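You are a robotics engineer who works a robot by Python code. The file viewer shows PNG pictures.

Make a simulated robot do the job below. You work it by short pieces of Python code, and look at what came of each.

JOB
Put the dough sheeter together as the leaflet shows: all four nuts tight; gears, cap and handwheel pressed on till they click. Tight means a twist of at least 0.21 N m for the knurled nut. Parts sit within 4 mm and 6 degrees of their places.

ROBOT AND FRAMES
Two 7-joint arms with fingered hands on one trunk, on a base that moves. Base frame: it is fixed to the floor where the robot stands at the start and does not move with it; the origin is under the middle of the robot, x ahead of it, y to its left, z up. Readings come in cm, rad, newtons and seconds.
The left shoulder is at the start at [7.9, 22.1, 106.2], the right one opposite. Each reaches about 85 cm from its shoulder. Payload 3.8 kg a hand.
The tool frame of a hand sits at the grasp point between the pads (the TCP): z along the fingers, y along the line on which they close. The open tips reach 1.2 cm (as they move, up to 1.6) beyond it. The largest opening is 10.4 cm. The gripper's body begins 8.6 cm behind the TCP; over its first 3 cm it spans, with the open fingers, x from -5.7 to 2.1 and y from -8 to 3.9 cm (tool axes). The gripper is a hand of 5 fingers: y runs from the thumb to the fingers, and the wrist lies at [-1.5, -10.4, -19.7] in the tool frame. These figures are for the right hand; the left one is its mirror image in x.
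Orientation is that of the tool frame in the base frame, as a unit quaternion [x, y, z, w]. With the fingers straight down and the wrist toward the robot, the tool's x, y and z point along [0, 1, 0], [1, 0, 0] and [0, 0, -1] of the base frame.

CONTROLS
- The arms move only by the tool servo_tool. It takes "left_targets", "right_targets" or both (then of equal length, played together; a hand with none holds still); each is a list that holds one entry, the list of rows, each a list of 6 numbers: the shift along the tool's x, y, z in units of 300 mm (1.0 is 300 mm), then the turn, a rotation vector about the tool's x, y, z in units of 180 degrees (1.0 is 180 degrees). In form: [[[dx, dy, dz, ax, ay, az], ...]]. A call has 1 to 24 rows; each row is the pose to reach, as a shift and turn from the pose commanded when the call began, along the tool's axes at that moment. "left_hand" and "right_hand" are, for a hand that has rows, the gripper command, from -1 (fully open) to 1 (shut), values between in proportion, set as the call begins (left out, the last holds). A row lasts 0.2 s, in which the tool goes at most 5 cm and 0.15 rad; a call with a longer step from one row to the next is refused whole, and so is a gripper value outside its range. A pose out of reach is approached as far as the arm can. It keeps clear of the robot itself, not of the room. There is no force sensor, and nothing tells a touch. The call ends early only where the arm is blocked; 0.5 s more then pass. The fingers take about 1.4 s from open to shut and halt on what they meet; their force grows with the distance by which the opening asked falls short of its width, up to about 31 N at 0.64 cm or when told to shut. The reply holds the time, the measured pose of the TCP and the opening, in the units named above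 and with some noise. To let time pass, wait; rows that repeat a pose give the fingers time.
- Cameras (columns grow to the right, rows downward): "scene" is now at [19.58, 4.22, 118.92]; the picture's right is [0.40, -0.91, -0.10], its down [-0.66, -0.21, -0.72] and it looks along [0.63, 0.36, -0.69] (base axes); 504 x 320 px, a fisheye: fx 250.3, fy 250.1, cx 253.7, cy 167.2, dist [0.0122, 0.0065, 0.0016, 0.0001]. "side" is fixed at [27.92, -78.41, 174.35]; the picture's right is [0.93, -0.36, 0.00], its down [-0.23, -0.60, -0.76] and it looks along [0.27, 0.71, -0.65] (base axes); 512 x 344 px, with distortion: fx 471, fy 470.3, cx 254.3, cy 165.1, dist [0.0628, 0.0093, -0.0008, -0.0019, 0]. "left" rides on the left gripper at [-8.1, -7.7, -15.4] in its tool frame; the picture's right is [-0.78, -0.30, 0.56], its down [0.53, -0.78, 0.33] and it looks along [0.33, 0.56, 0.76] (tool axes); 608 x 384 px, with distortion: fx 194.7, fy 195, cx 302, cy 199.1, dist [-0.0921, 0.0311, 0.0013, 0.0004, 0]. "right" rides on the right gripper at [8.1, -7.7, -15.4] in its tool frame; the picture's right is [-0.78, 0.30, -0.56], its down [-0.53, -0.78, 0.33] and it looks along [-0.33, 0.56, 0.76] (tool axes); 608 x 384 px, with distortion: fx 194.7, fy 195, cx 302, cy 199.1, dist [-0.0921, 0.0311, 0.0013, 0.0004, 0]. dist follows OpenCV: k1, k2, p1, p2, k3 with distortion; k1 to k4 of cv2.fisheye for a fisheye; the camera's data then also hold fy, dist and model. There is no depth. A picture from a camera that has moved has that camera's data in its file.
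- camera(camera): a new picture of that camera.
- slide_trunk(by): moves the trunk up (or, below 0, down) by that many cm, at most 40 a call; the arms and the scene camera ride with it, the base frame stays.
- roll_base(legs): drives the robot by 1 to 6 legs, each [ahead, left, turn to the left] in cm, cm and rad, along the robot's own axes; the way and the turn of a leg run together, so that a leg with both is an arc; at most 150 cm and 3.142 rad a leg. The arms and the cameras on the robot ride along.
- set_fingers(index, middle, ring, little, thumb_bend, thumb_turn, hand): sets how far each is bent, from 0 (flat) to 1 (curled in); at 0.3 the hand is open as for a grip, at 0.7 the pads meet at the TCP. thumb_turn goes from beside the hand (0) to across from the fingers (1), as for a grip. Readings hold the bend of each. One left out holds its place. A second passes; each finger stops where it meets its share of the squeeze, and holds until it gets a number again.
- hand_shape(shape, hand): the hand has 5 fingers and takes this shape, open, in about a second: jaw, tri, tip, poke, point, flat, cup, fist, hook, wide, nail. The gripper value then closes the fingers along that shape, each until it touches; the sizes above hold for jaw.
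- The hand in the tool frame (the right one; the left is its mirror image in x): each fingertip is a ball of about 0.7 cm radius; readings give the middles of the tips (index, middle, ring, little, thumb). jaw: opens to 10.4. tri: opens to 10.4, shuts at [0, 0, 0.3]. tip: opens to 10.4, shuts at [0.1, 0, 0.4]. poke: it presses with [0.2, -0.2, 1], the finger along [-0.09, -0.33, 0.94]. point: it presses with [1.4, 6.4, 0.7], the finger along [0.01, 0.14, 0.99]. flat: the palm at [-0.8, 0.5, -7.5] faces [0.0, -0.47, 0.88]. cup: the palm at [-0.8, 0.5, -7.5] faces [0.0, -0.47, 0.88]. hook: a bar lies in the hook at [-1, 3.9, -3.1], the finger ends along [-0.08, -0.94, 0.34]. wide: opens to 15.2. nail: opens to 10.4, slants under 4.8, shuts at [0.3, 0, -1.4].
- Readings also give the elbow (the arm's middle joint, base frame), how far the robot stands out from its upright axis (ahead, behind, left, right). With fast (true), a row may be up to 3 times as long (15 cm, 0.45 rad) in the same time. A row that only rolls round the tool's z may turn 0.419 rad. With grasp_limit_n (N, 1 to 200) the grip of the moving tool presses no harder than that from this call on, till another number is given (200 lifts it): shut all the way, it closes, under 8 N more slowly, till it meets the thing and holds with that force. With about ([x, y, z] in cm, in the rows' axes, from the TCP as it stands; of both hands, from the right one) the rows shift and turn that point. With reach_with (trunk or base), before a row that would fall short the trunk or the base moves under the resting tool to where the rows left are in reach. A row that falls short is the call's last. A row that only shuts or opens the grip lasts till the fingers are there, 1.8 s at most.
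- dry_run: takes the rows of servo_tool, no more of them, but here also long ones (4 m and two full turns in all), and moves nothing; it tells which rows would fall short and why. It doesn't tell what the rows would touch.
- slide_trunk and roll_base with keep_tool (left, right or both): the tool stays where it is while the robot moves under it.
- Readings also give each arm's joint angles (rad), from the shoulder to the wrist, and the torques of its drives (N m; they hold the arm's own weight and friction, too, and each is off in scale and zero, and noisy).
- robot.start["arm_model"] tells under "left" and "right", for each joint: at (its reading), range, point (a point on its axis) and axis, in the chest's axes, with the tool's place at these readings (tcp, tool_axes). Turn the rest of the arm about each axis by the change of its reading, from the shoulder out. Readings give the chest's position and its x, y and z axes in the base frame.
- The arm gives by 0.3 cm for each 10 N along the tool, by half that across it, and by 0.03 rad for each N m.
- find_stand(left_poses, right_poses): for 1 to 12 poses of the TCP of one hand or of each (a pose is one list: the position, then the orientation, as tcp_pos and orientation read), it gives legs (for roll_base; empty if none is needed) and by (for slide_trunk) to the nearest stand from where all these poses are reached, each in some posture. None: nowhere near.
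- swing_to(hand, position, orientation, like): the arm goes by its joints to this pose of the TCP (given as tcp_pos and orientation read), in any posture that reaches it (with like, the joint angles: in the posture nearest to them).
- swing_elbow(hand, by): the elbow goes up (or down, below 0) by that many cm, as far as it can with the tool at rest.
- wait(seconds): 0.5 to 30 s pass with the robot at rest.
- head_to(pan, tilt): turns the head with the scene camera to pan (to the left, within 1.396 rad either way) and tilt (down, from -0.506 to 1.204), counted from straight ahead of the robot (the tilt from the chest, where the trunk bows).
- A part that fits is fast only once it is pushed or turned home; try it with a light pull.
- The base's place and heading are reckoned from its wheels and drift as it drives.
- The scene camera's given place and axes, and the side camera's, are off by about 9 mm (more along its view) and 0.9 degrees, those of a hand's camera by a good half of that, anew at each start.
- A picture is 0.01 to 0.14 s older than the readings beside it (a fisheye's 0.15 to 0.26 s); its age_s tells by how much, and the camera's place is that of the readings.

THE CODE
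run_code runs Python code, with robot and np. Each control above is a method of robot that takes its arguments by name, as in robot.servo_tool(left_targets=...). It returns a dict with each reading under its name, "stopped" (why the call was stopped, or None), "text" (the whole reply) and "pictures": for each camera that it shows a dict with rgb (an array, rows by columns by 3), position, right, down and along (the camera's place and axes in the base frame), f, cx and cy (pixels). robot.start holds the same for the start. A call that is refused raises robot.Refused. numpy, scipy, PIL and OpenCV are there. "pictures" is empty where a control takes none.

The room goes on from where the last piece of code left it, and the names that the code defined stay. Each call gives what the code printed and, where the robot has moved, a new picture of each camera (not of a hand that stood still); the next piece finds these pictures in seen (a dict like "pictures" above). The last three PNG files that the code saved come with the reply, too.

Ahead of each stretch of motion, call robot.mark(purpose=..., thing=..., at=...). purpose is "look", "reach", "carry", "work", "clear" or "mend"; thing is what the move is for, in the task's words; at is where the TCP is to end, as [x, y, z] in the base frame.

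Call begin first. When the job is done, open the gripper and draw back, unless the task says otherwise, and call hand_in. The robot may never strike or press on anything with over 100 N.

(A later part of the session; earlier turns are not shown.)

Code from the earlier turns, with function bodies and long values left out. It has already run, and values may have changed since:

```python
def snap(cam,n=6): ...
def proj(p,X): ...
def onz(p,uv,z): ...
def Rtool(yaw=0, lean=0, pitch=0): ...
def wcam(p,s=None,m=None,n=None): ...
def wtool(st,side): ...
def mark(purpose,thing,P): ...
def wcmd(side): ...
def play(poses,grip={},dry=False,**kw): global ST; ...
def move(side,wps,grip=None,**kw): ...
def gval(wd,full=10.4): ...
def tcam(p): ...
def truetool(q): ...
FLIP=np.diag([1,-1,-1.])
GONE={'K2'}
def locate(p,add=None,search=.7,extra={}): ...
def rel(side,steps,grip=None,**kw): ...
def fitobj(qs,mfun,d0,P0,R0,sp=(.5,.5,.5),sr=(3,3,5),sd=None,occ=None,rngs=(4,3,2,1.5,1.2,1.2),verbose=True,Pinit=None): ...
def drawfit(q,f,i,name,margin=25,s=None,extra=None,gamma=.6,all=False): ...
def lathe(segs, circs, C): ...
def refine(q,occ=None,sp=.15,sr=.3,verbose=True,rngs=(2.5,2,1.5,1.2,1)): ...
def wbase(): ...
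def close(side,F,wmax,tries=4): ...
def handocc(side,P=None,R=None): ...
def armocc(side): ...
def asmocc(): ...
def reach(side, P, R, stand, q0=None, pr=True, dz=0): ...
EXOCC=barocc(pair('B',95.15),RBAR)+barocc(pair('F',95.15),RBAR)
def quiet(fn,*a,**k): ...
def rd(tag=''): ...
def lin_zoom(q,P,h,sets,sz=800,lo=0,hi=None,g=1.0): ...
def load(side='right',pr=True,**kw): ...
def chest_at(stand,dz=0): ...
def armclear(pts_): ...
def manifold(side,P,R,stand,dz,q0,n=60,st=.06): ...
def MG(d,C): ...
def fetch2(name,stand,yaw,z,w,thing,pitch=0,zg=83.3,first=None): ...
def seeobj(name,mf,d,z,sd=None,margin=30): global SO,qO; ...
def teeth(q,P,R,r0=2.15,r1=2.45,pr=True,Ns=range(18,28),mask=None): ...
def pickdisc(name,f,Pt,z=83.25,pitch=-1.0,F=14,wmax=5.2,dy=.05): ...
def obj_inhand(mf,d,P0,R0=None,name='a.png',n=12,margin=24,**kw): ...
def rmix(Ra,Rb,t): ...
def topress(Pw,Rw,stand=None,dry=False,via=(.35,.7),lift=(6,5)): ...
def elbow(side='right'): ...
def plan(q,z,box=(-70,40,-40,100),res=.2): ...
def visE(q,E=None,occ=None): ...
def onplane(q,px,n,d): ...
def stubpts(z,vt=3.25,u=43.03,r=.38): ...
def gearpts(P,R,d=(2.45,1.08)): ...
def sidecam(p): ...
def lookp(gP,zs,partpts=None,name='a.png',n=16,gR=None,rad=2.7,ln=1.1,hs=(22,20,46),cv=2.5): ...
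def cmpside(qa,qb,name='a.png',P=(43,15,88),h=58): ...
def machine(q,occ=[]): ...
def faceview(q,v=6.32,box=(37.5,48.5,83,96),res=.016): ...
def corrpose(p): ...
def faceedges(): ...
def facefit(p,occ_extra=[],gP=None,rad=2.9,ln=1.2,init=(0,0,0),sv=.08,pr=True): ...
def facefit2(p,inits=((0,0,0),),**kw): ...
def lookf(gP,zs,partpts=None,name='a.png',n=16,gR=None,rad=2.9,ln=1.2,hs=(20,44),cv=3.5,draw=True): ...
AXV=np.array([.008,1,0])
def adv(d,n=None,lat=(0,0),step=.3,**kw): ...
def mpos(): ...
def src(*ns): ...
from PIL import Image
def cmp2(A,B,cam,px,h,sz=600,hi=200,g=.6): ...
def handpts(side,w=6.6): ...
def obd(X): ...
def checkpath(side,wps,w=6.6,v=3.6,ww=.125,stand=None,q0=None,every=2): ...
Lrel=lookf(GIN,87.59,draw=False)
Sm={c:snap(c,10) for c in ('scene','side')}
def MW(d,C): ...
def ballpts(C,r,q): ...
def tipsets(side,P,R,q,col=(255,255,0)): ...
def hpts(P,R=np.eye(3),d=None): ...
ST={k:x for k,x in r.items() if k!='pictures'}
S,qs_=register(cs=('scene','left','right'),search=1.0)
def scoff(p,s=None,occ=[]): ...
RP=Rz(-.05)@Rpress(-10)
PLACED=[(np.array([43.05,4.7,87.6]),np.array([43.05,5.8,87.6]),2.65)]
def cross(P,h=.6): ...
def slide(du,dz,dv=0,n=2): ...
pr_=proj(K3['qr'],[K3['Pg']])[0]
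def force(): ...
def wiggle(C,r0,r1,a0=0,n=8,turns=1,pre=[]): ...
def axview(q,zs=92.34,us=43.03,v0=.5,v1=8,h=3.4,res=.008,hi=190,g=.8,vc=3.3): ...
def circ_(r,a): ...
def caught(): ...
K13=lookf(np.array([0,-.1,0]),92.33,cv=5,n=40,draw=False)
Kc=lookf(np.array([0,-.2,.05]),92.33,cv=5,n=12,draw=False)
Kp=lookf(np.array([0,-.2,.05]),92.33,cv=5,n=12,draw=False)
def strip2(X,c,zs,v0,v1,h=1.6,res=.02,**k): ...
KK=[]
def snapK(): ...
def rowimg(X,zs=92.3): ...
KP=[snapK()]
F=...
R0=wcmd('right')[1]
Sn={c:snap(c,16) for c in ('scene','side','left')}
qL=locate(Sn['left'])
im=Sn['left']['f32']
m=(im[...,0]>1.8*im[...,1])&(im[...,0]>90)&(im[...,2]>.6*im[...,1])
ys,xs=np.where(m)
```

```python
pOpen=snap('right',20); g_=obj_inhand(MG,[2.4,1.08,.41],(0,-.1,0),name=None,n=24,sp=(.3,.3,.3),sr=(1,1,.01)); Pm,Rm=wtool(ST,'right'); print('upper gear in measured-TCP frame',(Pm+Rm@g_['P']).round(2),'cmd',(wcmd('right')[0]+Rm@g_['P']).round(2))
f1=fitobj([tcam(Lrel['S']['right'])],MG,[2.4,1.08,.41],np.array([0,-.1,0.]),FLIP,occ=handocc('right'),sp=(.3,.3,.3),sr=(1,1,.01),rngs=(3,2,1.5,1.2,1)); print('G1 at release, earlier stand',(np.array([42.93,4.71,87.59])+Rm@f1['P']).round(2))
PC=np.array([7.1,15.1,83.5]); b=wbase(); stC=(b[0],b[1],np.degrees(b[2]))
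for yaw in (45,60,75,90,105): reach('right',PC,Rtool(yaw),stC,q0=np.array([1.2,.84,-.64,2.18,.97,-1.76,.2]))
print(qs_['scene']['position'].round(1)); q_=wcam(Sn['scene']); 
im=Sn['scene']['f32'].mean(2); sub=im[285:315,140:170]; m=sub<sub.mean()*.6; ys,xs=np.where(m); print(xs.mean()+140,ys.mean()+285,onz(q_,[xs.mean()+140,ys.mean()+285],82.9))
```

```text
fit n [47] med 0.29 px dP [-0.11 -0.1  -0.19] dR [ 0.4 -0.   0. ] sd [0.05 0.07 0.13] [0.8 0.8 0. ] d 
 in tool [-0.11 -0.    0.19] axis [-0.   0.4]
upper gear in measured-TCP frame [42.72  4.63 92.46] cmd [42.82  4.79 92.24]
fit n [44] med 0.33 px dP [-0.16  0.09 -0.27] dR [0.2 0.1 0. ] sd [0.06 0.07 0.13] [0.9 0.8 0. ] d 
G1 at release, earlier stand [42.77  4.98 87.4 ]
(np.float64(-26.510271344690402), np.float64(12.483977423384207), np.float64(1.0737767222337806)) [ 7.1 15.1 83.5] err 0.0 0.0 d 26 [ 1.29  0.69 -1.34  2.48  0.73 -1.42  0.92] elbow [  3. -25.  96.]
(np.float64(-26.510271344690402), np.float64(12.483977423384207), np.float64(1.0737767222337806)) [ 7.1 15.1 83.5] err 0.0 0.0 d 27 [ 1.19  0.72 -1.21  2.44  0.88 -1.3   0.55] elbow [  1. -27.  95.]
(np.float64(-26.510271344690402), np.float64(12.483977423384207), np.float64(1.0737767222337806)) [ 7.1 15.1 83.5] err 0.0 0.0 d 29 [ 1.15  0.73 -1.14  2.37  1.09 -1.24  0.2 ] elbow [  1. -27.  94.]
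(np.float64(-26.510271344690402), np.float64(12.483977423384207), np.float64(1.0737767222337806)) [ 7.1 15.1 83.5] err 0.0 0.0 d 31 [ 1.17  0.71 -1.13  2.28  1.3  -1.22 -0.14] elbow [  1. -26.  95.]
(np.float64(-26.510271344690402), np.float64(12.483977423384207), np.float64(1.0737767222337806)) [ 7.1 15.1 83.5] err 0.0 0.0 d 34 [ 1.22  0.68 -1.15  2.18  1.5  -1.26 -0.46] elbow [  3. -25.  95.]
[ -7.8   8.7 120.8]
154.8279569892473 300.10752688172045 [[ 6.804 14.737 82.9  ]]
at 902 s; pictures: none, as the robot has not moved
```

```python
P0,R0=wcmd('right'); RC=Rtool(80)
wr=[(np.array([42.75,0.5,92.45]),R0,.6),(np.array([39.5,-3,94]),rmix(R0,RC,.12)),(np.array([27,-1,96.5]),rmix(R0,RC,.52)),(np.array([12,10,93.5]),rmix(R0,RC,.9)),(np.array([7.0,14.9,87.2]),RC)]
checkpath('right',wr,w=5.9,every=3); r=move('right',wr,dry=True)
```

```text
0 [42.8  4.  92.4] shafts 0.2 arm 7.1 elbow [  0. -14.  86.] err 0.0 mg 0.57
3 [41.1 -0.9 93.2] shafts 2.8 arm 9.4 elbow [  0. -16.  86.] err 0.0 mg 0.64
6 [35.5 -2.3 94.8] shafts 4.1 arm 14.1 elbow [ -1. -21.  87.] err 0.0 mg 0.71
9 [29.4 -1.3 96. ] shafts 5.7 arm 19.4 elbow [ -2. -26.  90.] err 0.0 mg 0.67
12 [22.5  2.3 95.6] mach 8.4 arm 23.5 elbow [ -4. -30.  93.] err 0.0 mg 0.66
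15 [14.9  7.9 94. ] table 10.1 arm 23.9 elbow [ -2. -32.  98.] err 0.0 mg 0.36
18 [ 8.7 13.3 89.3] table 5.9 arm 20.9 elbow [  2. -29. 101.] err 0.0 mg 0.17
20 [ 7.  14.9 87.2] table 4.0 arm 19.3 elbow [  3. -28. 101.] err 0.0 mg 0.15
every row is in reach
right fingertips at the last pose, as now bent (base frame): [[51.4, -3.6, 86.8], [53.1, -3.4, 86.8], [55.3, -7.5, 93.2], [56.5, -7.5, 93.8], [53.2, -11.0, 86.9]]
at 902 s; pictures: scene, side
```

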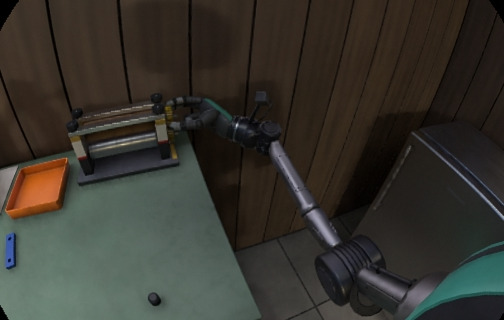

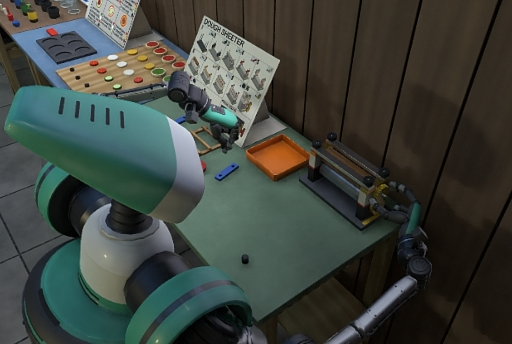

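```python
mark('reach','cap',[7.0,14.9,83.5])
move('right',wr); elbow()
PLACED=[(np.array([43.05,4.7,87.6]),np.array([43.05,5.8,87.6]),2.65),(np.array([43.05,4.7,92.3]),np.array([43.05,5.8,92.3]),2.65)]
def MC(d,C):
    r,h=d; return lathe([(r,-h,0,6)],[(r,0,1,24,1),(r,-h,-1,24,1)],C)
MC.vd=True
Sg={c:snap(c,16) for c in ('right','scene','side')}
qr_=wcam(Sg['right']); Pt,Rtt=truetool(qr_)
fc=fitobj([qr_],MC,[.8,1.6],np.array([6.9,14.8,83.72]),np.eye(3),occ=handocc('right',Pt,Rtt),sp=(.5,.5,.1),sr=(.01,.01,.01),sd=[.1,.15],rngs=(5,4,3,2,1.5,1.2,1)); print(fc['P'].round(2),Pt.round(2))
drawfit(qr_,fc,0,'a.png',margin=20,gamma=.5)
qs1=refine(wcam(Sg['scene']),asmocc()+EXOCC+PLACED,sp=.3,sr=.3,verbose=False); qd1=refine(sidecam(Sg['side']),asmocc()+EXOCC+PLACED+armocc('right'),sp=.4,sr=1.,verbose=False,rngs=(4,3,2,1.5,1.2,1))
Image.fromarray(np.hstack([axview(q_,zs=90,v0=1.5,v1=8,vc=4.5,h=5.5,res=.012,g=.6)[0] for q_ in (qs1,qd1)])).save('b.png')
```

```text
right t 907.2 P [ 6.86 14.6  87.38] err [-0.14 -0.3   0.18] [ 0.1 -0.2  0. ] w 6.22 q [ 0.93  0.55 -0.81  2.37  1.13 -1.54  0.02]
elbow [ -0.2 -22.7  89.2] wrist [  6.5   4.1 107.1] clear 14.5 chest [-23.3  12.4 108.5] [ 0.93  0.55 -0.81  2.37  1.13 -1.54  0.02]
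fit n [44] med 0.10 px dP [0.09 0.05 0.01] dR [-0.  0.  0.] sd [0.05 0.04 0.1 ] [0. 0. 0.] d [0.89 1.59]
[ 6.99 14.85 83.73] [ 6.94 14.86 87.27]
at 907 s; pictures: scene, right, side, a.png, b.png
```

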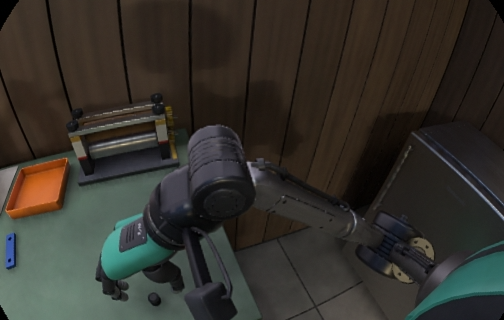

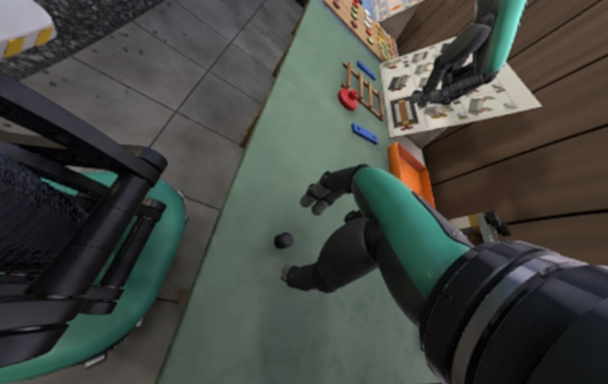

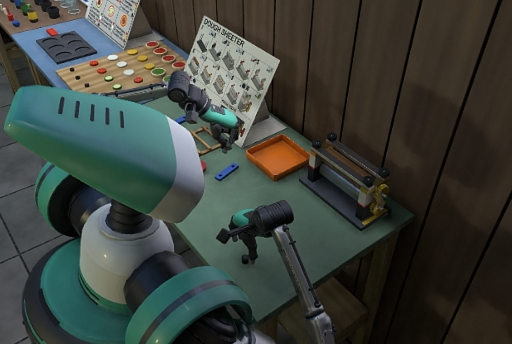

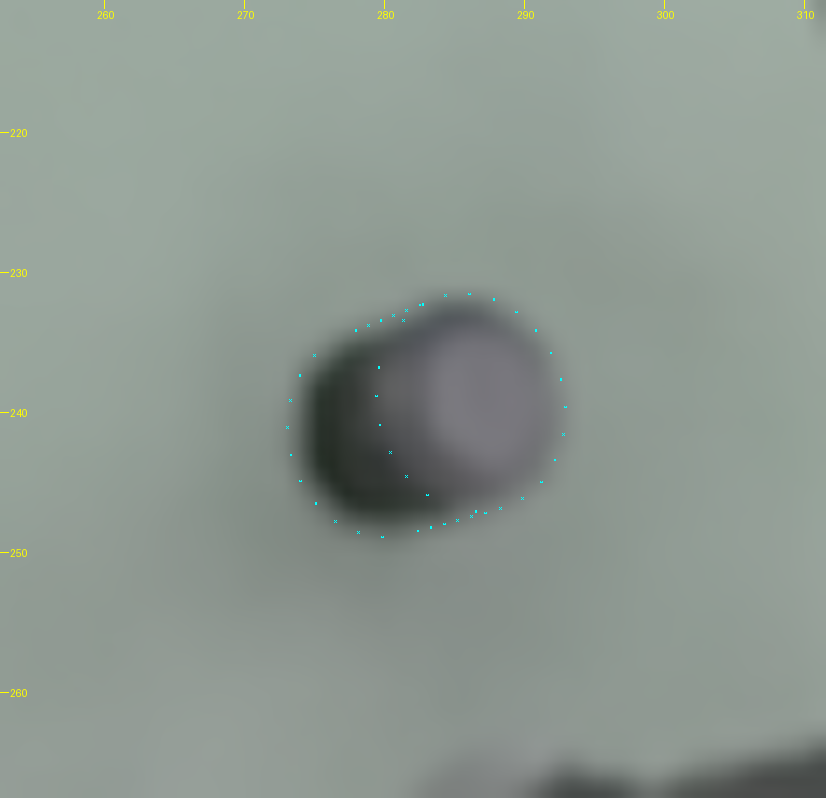

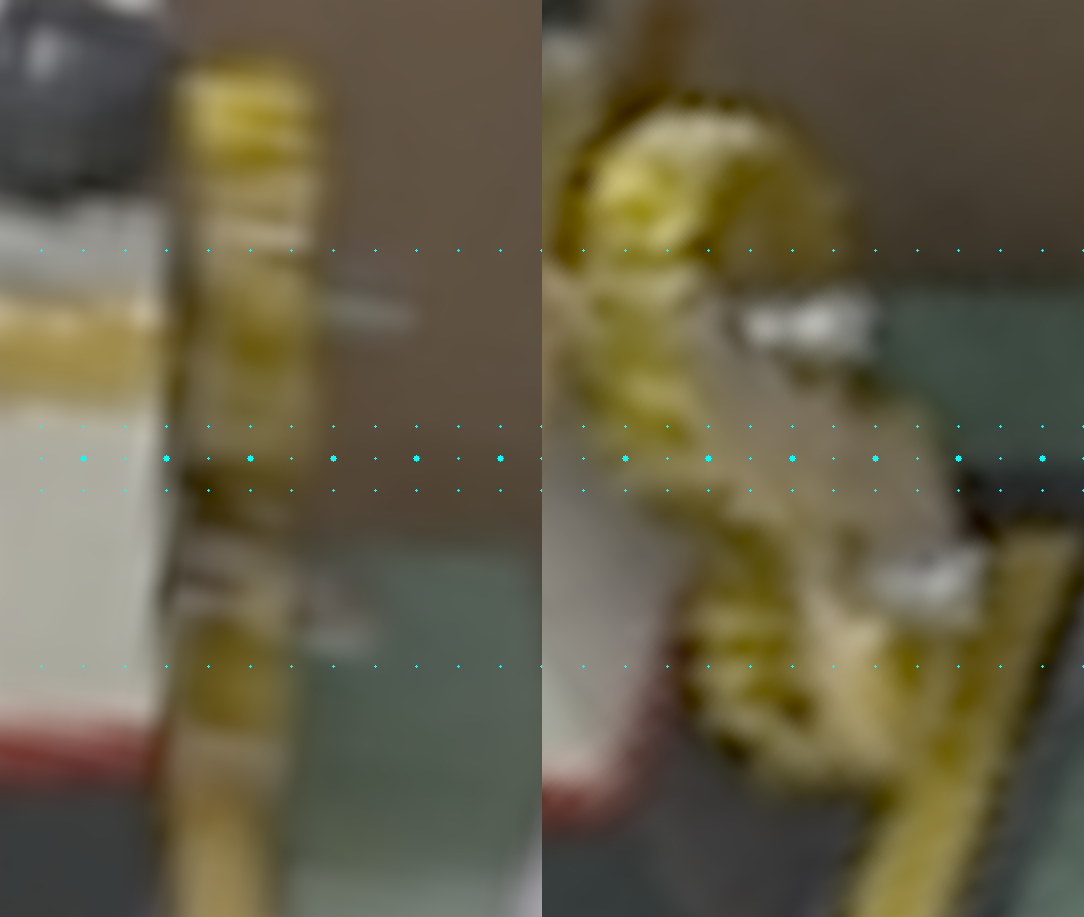

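```python
Pc,Rc=wcmd('right'); P1=Pc+np.r_[fc['P'][:2]+.15*Rc[:2,1],83.42]-Pt
move('right',[(P1+[0,0,1.3],Rc),(P1,Rc,.4)],grip=gval(3.8),nmin=5); load()
pc0=snap('right',16); qq=tcam(pc0)
f0=fitobj([qq],MC,[.87,1.6],np.array([0,-.15,-.3]),FLIP,occ=handocc('right'),sp=(.3,.3,.1),sr=(.01,.01,.01),rngs=(3,2,1.5,1.2,1)); print('cap in open hand',f0['P'].round(2))
drawfit(qq,f0,0,'b.png',margin=24,gamma=.5,all=True)
```

```text
right t 908.5 P [ 7.06 14.91 83.43] err [-0.01 -0.12  0.08] [ 0.1 -0.2  0. ] w 3.78 q [ 0.85  0.59 -0.87  2.35  1.04 -1.45 -0.04]
  tool F [-0.4 -0.  -0.1] twist cw -0.02 +- 0.06 res [ 0.1  1.3  0.  -0.   0.4  0.5 -0. ]
fit n [46] med 0.17 px dP [0.07 0.04 0.09] dR [ 0. -0. -0.] sd [0.04 0.04 0.08] [0. 0. 0.] d 
cap in open hand [ 0.07 -0.19 -0.39]
at 909 s; pictures: scene, right, side, b.png
```

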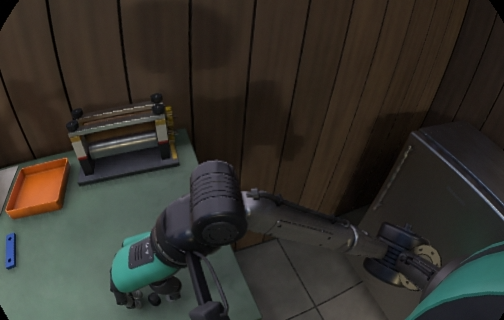

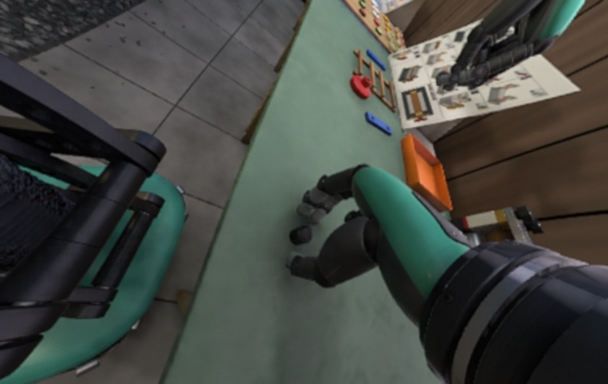

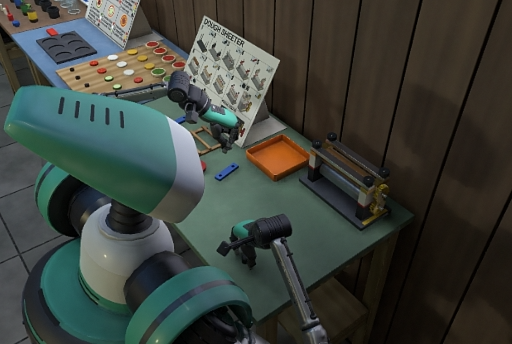

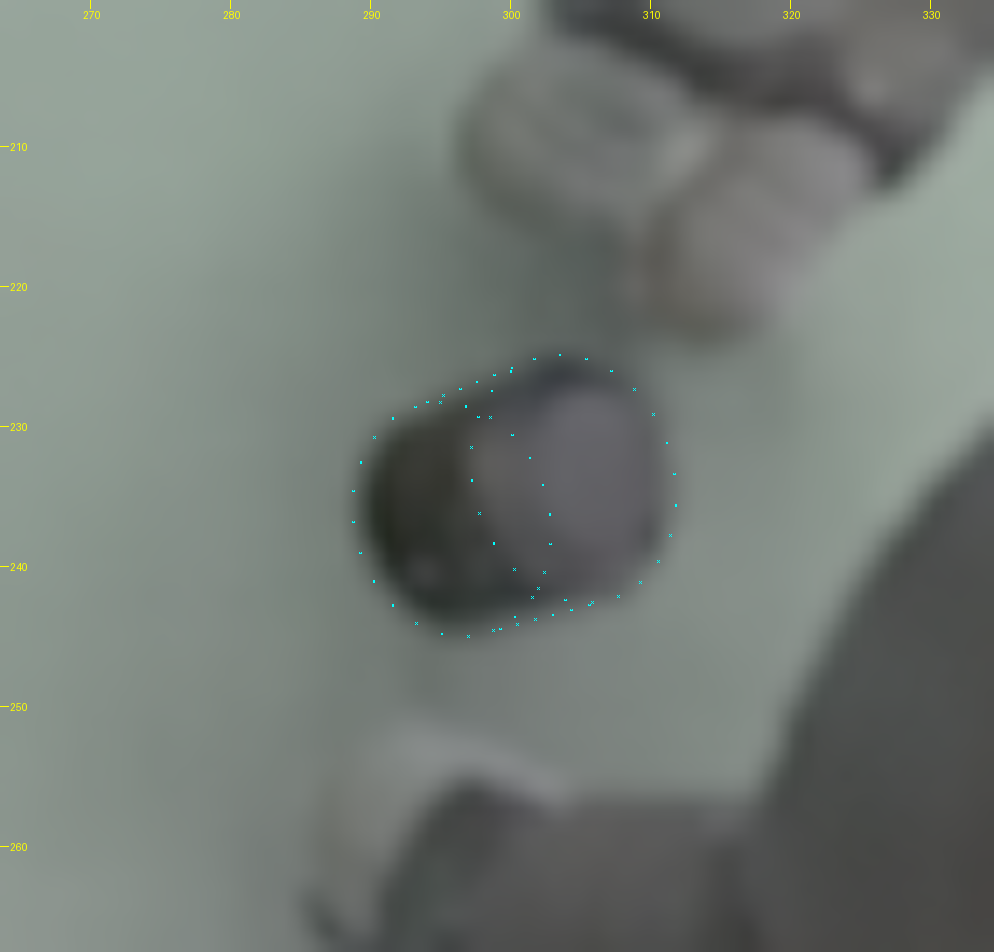

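```python
close('right',14,2.0); load(); GONE.add('cap'); pc1=snap('right',16)
mark('carry','cap',[42.9,3.4,87.6])
rel('right',[(0,0,.6),(0.1,0,1.5),(.5,-.3,3),(1.2,-.8,4.5)]); rd()
pc2=snap('right',20); ps2=snap('scene',12)
X0,X1,X2=({'S':{'right':p}} for p in (pc0,pc1,pc2))
Image.fromarray(np.vstack([cmp2(X0,X1,'right',(300,233),26,g=.5,hi=160),cmp2(X1,X2,'right',(300,233),26,g=.5,hi=160)])).save('a.png')
Pm,Rm=wtool(ST,'right'); Image.fromarray(lin_zoom(wcam(ps2),Pm,28,[],g=.5,hi=160)).save('b.png')
```

```text
right t 910.2 P [ 7.07 14.91 83.44] err [-0.01 -0.13  0.09] [ 0.1 -0.2 -0.1] w 1.02 q [ 0.85  0.59 -0.87  2.35  1.04 -1.45 -0.04]
[[0.92, 1.04, 0.42], [-0.95, 0.89, 0.37], [-2.52, -0.72, -5.71], [-3.61, -0.82, -6.42], [0.03, -1.44, 0.25]]
  tool F [-0.2 -0.4 -0.9] twist cw -0.00 +- 0.06 res [ 0.5  0.5 -0.3 -0.1  0.2  0.2  0. ]
right t 911.5 P [ 8.28 14.04 87.91] err [ 0.   -0.2   0.06] [ 0.1 -0.2 -0.1] w 0.91 q [ 0.95  0.56 -0.78  2.34  1.17 -1.54 -0.02]
 911.5 y  80 z87.85 e[-0.04 -0.2  -0.06] w0.91 (0.68 1.04 0.47) (-0.81 0.79 0.38) (0.07 -1.40 0.31) [12.95, 0.08, 6.69, 2.03, 0.1, 0.64, 0.0]
at 912 s; pictures: scene, right, side, a.png, b.png
```

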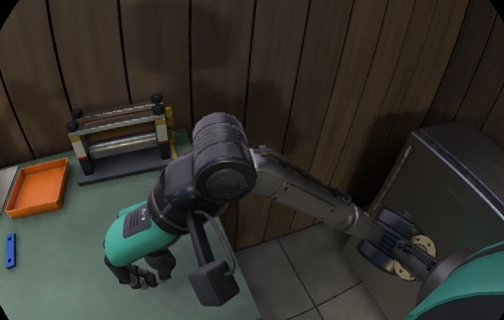

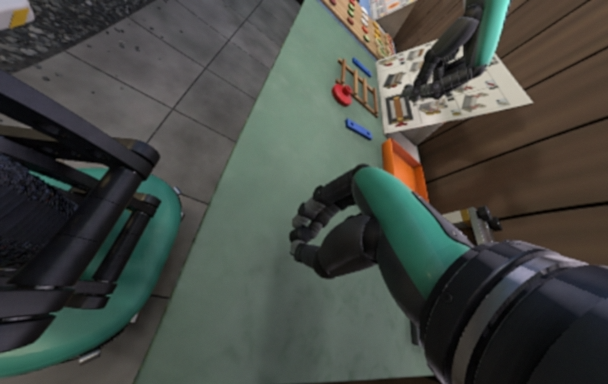

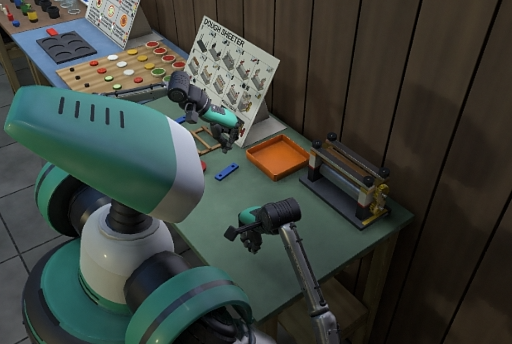

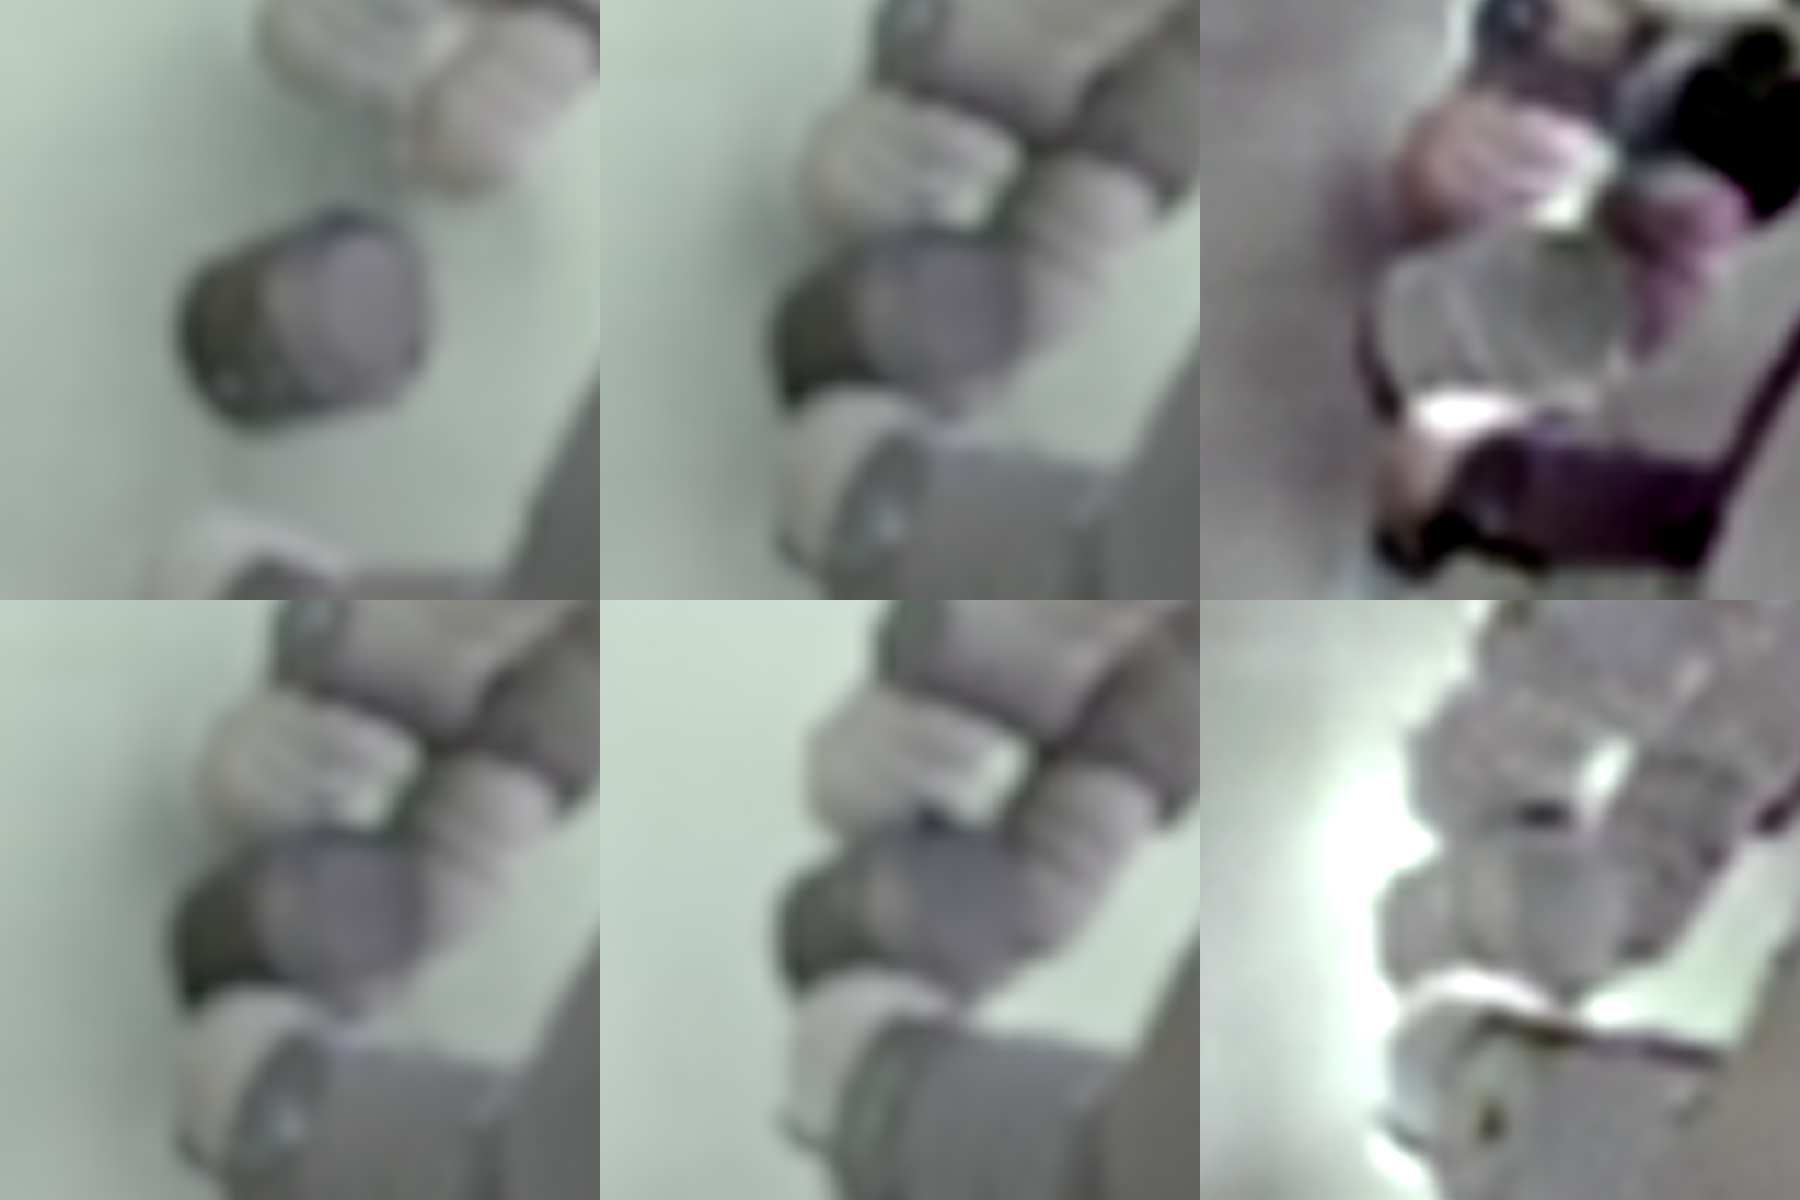

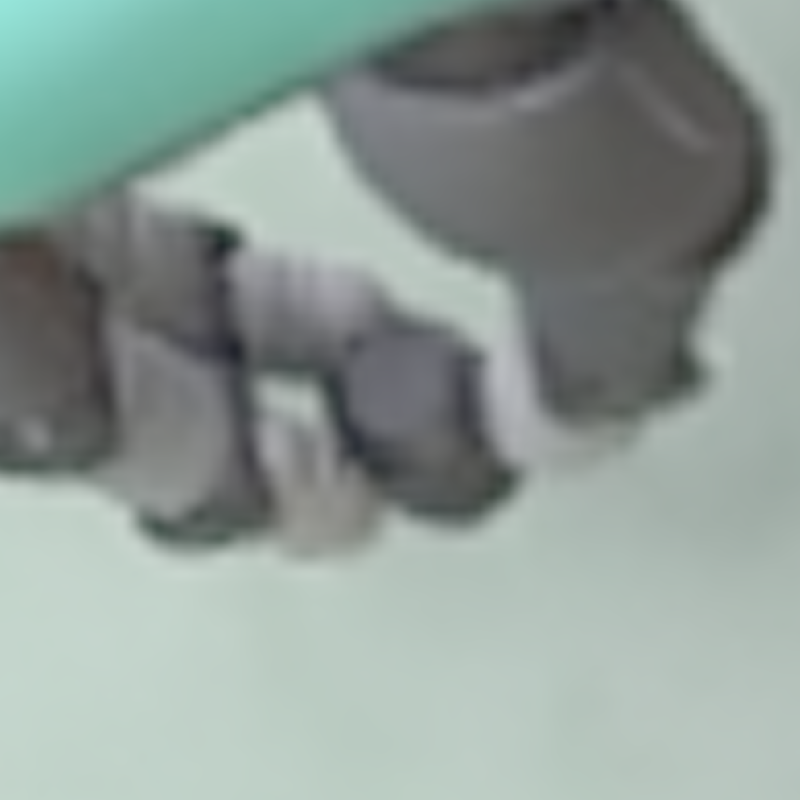

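```python
CIN=np.array([.09,-.10,-.33]); P0,R0=wcmd('right')
wr=[(np.array([13,9,93.5]),rmix(R0,RP,.12)),(np.array([27,-2,95.5]),rmix(R0,RP,.5)),(np.array([38.5,-4.5,91]),rmix(R0,RP,.88)),(np.array([42.76,-2,87.45]),RP)]
checkpath('right',wr,w=1,every=3); r=move('right',wr,dry=True)
if 'every row is in reach' in r['text']:
    move('right',wr); elbow(); rd()
```

```text
0 [ 8.8 13.7 88.4] table 5.2 arm 19.6 elbow [  2. -28.  98.] err 0.0 mg 0.19
3 [13.5  8.8 93. ] table 9.6 arm 23.3 elbow [ -2. -32. 100.] err 0.0 mg 0.31
6 [20.4  3.2 94.6] mach 10.2 arm 24.2 elbow [ -4. -32.  95.] err 0.0 mg 0.57
9 [27.2 -1.6 95.1] shafts 6.9 arm 21.4 elbow [ -4. -28.  90.] err 0.0 mg 0.68
12 [33.  -3.3 93.1] shafts 5.0 arm 16.0 elbow [ -2. -23.  87.] err 0.0 mg 0.69
15 [38.9 -3.8 90.4] shafts 5.6 arm 10.9 elbow [ -1. -18.  86.] err 0.0 mg 0.69
18 [42.8 -2.  87.4] table 3.6 arm 7.6 elbow [  1. -15.  86.] err 0.0 mg 0.57
every row is in reach
right fingertips at the last pose, as now bent (base frame): [[92.5, -12.5, 88.4], [92.6, -12.5, 86.7], [93.6, -19.4, 84.9], [93.9, -19.8, 83.8], [90.4, -13.2, 87.2]]
right t 915.7 P [42.68 -2.25 87.34] err [-0.08 -0.25 -0.11] [ 0.1 -0.  -0.1] w 0.77 q [ 0.85  0.28 -0.03  0.94  1.94 -1.05 -0.19]
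elbow [  0.1 -17.2  86.6] wrist [ 32.6 -21.8  84.1] clear 10.3 chest [-23.3  12.4 108.5] [ 0.85  0.28 -0.03  0.94  1.94 -1.05 -0.19]
 915.7 y  -0 z87.45 e[-0.09 -0.1  -0.25] w0.77 (1.06 0.89 0.40) (-0.81 0.79 0.38) (0.07 -1.40 0.31) [17.98, 3.38, 3.92, 6.35, 1.15, -0.04, -0.04]
at 916 s; pictures: scene, right, side
```

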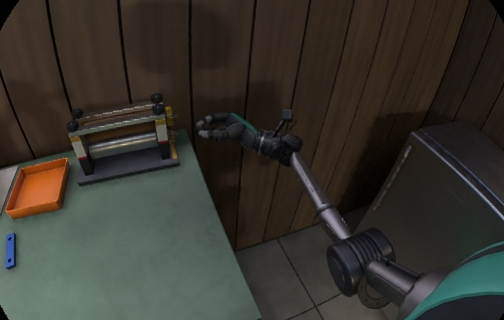

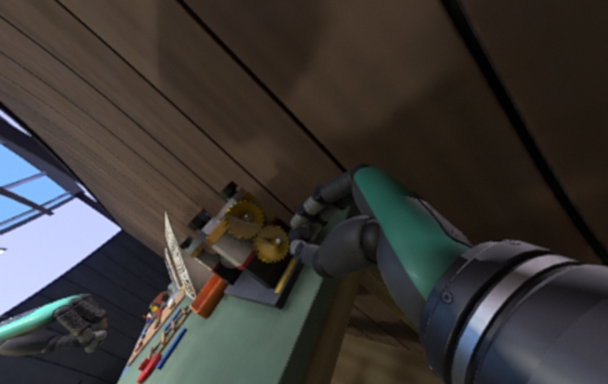

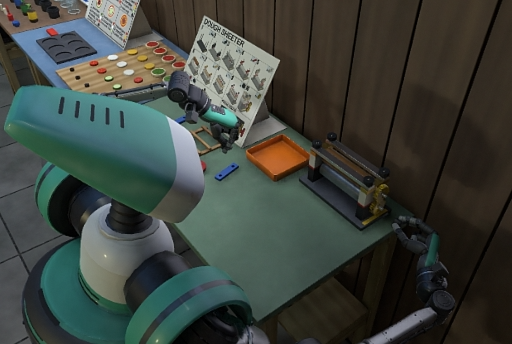

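```python
def fixedcams(S_,go):
    Pm,Rm=wtool(ST,'right'); ho=handocc('right',Pm+[.4,0,0],Rm)
    return refine(wcam(S_['scene']),asmocc()+EXOCC+ho+go+PLACED,sp=.3,sr=.3,verbose=False),refine(sidecam(S_['side']),asmocc()+EXOCC+ho+go+PLACED+armocc('right'),sp=.4,sr=1.,verbose=False,rngs=(4,3,2,1.5,1.2,1))
def look3(n=24,go=[]):
    S_={c:snap(c,n) for c in ('right','scene','side')}; qs,qd=fixedcams(S_,go); return dict(S=S_,qs=qs,qd=qd,qt=tcam(S_['right']),PR=wtool(ST,'right'),cmd=wcmd('right')[0].copy())
C1=look3(30)
Pm,Rm=C1['PR']; qt=C1['qt']
def cappts(P,R=np.eye(3)):
    a=np.radians(np.arange(0,360,12)); return np.vstack([P+np.c_[r*np.cos(a),r*np.sin(a),np.full(len(a),h)]@R.T for r,h in ((.55,-.12),(.85,.2),(.85,1.6))])
def toolpts(X,Pm,Rm): return (np.atleast_2d(X)-Pm)@Rm
SL=np.array([42.74,3.45,87.56]); SU=np.array([42.74,3.1,92.29])
gl=fitobj([qt],MG,[2.4,1.08,.41],toolpts(SL+[0,1.2,0],Pm,Rm)[0],FLIP,occ=handocc('right')+[(CIN,CIN+[0,0,1.6],1.1),(toolpts(SU+[0,1.2,0],Pm,Rm)[0],toolpts(SU+[0,2.2,0],Pm,Rm)[0],2.7)],sp=(.4,.4,.02),sr=(.5,.5,.01),rngs=(3,2,1.5,1.2,1))
gu=fitobj([qt],MG,[2.4,1.08,.41],toolpts(SU+[0,1.3,0],Pm,Rm)[0],FLIP,occ=handocc('right'),sp=(.4,.4,.02),sr=(.5,.5,.01),rngs=(3,2,1.5,1.2,1))
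print('lower gear',(Pm+Rm@gl['P']).round(2),'upper',(Pm+Rm@gu['P']).round(2),'cap',(Pm+Rm@CIN).round(2))
a=np.radians(np.arange(0,360,20)); ring=lambda P,r:P+np.c_[r*np.cos(a),0*a,r*np.sin(a)]
sets=[(cappts(CIN),(0,255,255)),(toolpts(ring(SL,.38),Pm,Rm),(255,0,255)),(toolpts(ring(SU,.38),Pm,Rm),(255,0,255)),(gl['X'],(0,255,0)),(gu['X'],(0,255,0))]
Image.fromarray(np.hstack([lin_zoom(qt,toolpts(SL+[0,0,1.2],Pm,Rm)[0],46,sets,sz=900,g=.6,hi=170),lin_zoom(qt,(CIN+[0,0,.8]+toolpts(SL,Pm,Rm)[0])/2,22,sets[:2],sz=900,g=.6,hi=150)])).save('a.png')
Image.fromarray(np.vstack([axview(C1[c],zs=87.58,v0=-4,v1=7,vc=3.3,h=2.5,g=.6,hi=170)[0] for c in ('qs','qd')])).save('b.png')
```

```text
fit n [35] med 0.42 px dP [ 0.06 -0.01 -0.  ] dR [0. 0. 0.] sd [0.03 0.02 0.02] [0.5 0.5 0. ] d 
fit n [53] med 0.43 px dP [-0.1   0.01 -0.  ] dR [ 0.1 -0.   0. ] sd [0.02 0.02 0.02] [0.5 0.5 0. ] d 
lower gear [42.74  4.65 87.62] upper [42.74  4.4  92.19] cap [42.56 -2.58 87.41]
at 916 s; pictures: a.png, b.png
```

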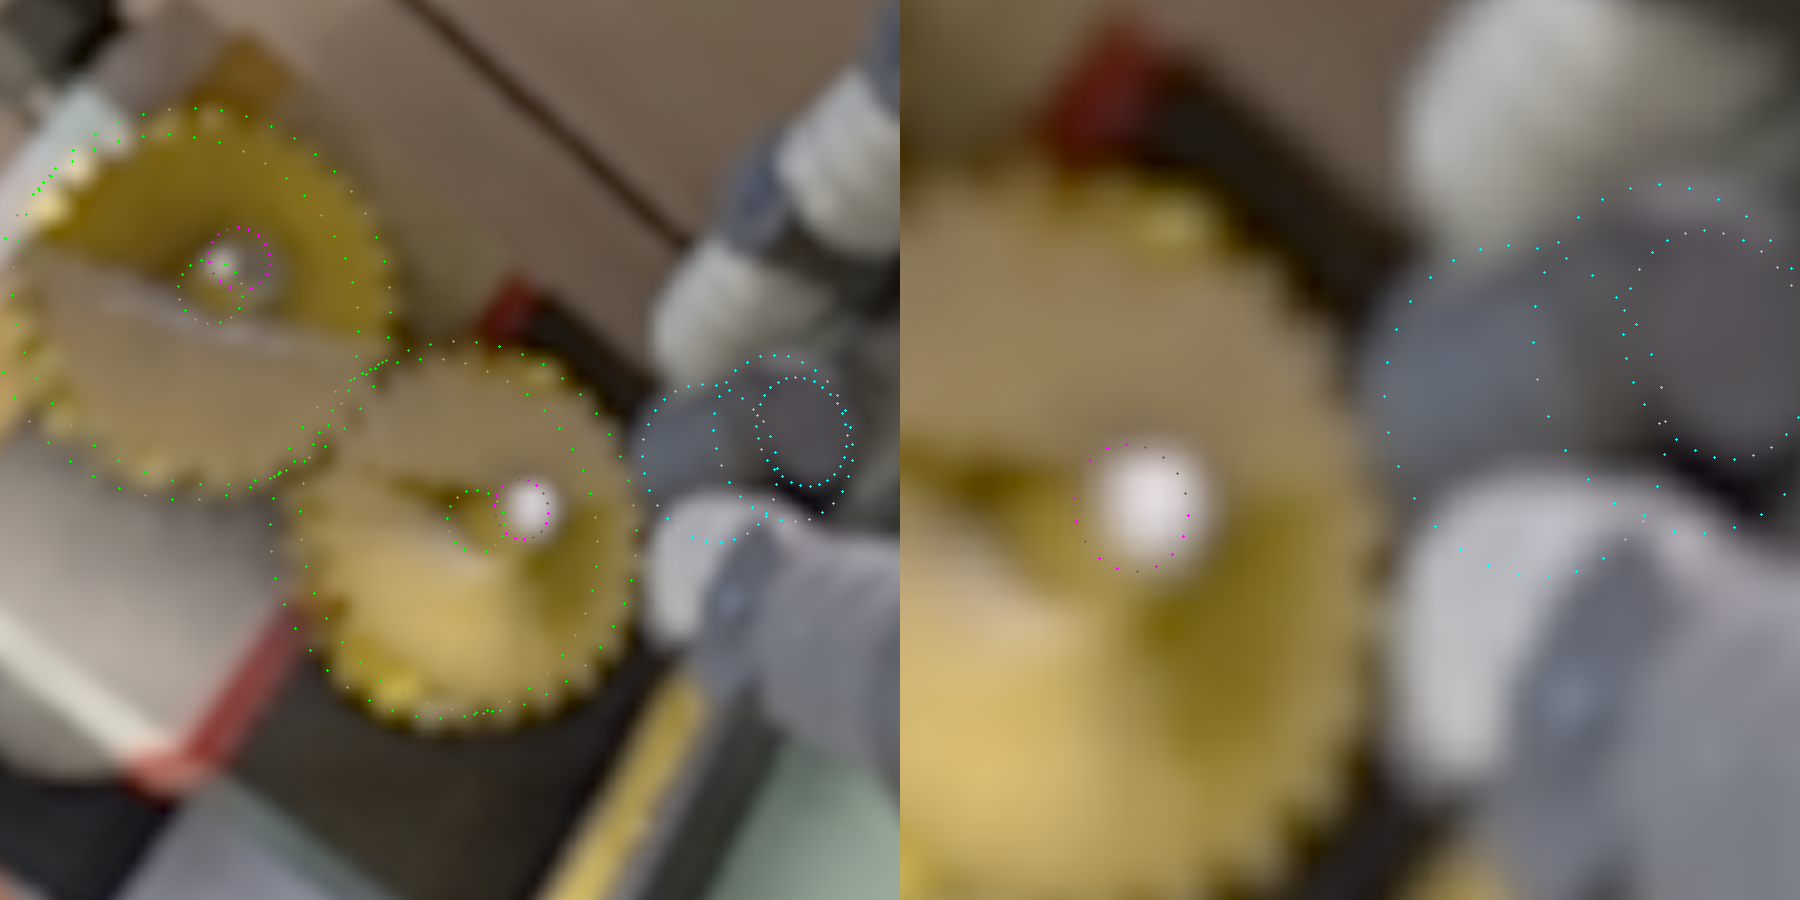

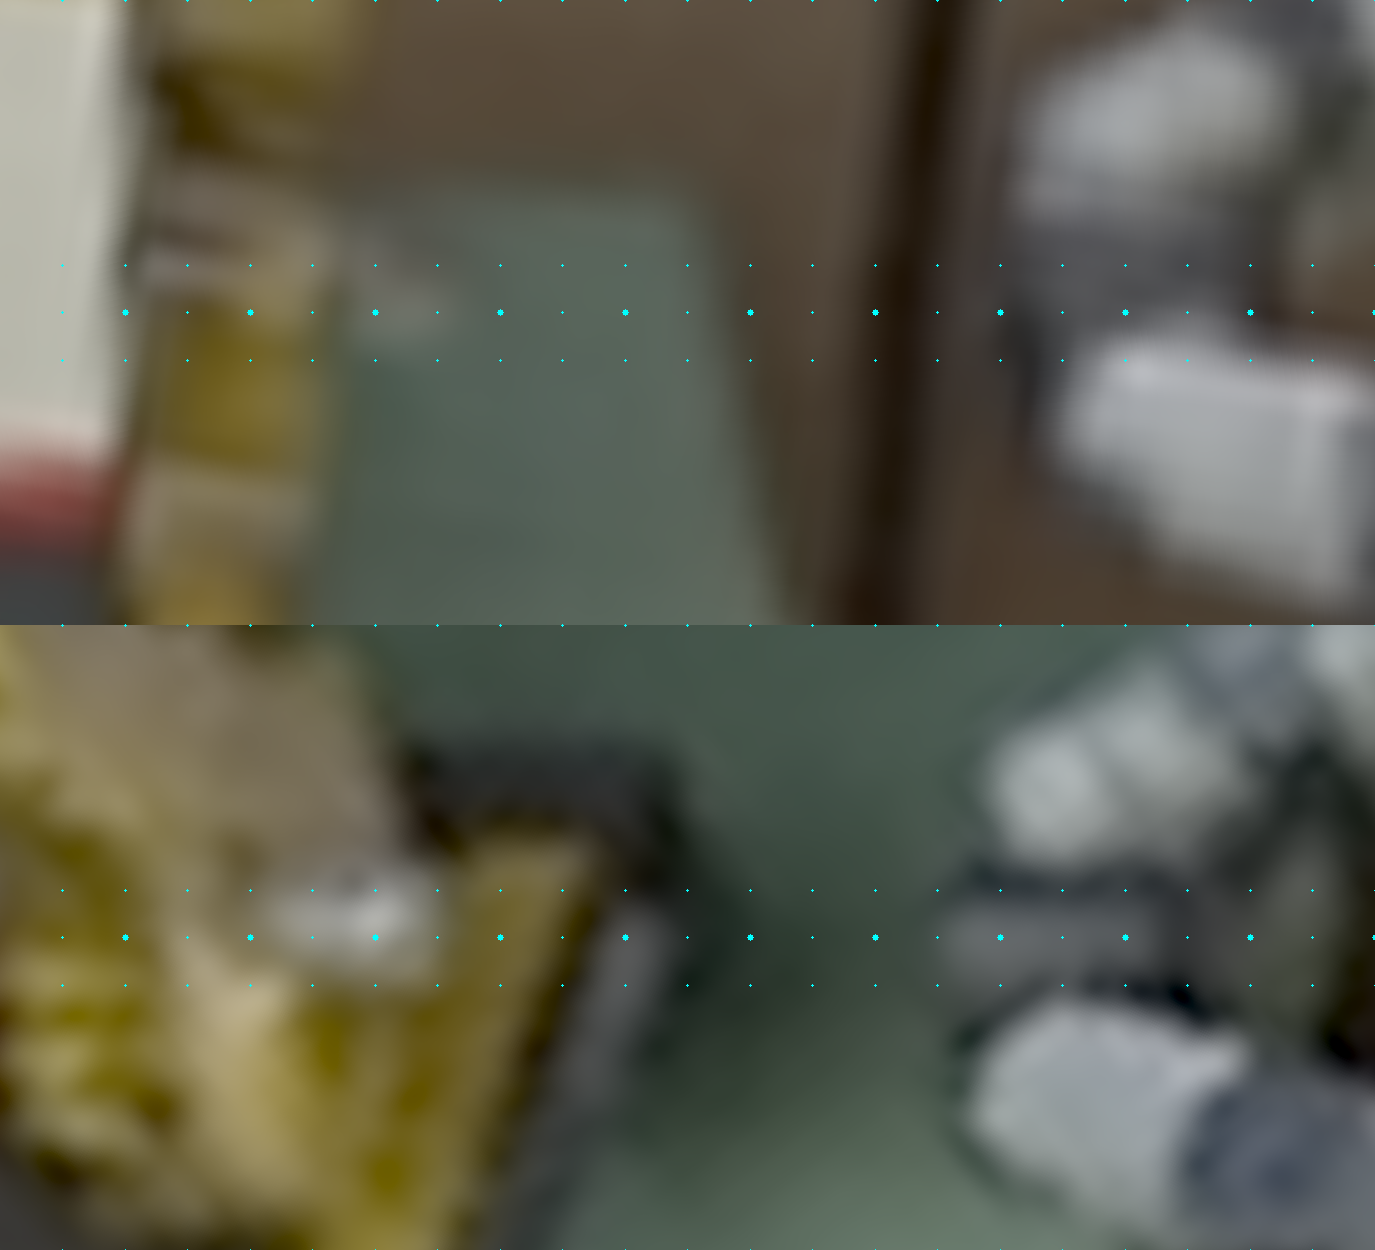

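```python
P0,R0=wcmd('right'); move('right',[(P0+AXV*3.9+[.14,0,.06],R0,.5)]); tq0=rd()
C2=look3(30)
def capview(C,P=None,SLv=None):
    Pm,Rm=C['PR']; qt=C['qt']; P=CIN if P is None else P; SLv=SL if SLv is None else SLv
    print('cap',(Pm+Rm@P).round(2),'shaft',SLv)
    g=gearpts(toolpts(SLv+[0,1.2,0],Pm,Rm)[0],np.eye(3),(2.45,0))
    sets=[(cappts(P),(0,255,255)),(toolpts(ring(SLv,.38),Pm,Rm),(255,0,255)),(g,(0,255,0))]
    A=lin_zoom(qt,toolpts(SLv+[0,.5,0],Pm,Rm)[0],28,sets,sz=1000,g=.6,hi=150)
    B=np.vstack([axview(C[c],zs=87.68,v0=0,v1=6.5,vc=3.3,h=2.,g=.6,hi=170)[0] for c in ('qs','qd')])
    Image.fromarray(np.hstack([A,B[:1000]])).save('a.png')
SL=np.array([42.76,3.4,87.50]); SU=np.array([42.75,3.1,92.12]); capview(C2)
```

```text
right t 917.1 P [42.97  1.74 87.5 ] err [ 0.04 -0.16 -0.01] [-0.  -0.  -0.1] w 0.77 q [ 0.84  0.22 -0.06  0.98  1.9  -0.98 -0.18]
 917.1 y  -0 z87.51 e[-0.02  0.04 -0.16] w0.77 (1.06 0.89 0.40) (-0.81 0.79 0.38) (0.07 -1.40 0.31) [17.56, 2.02, 3.49, 6.43, 1.06, -0.03, -0.12]
cap [42.86  1.41 87.57] shaft [42.76  3.4  87.5 ]
at 917 s; pictures: scene, right, side, a.png
```

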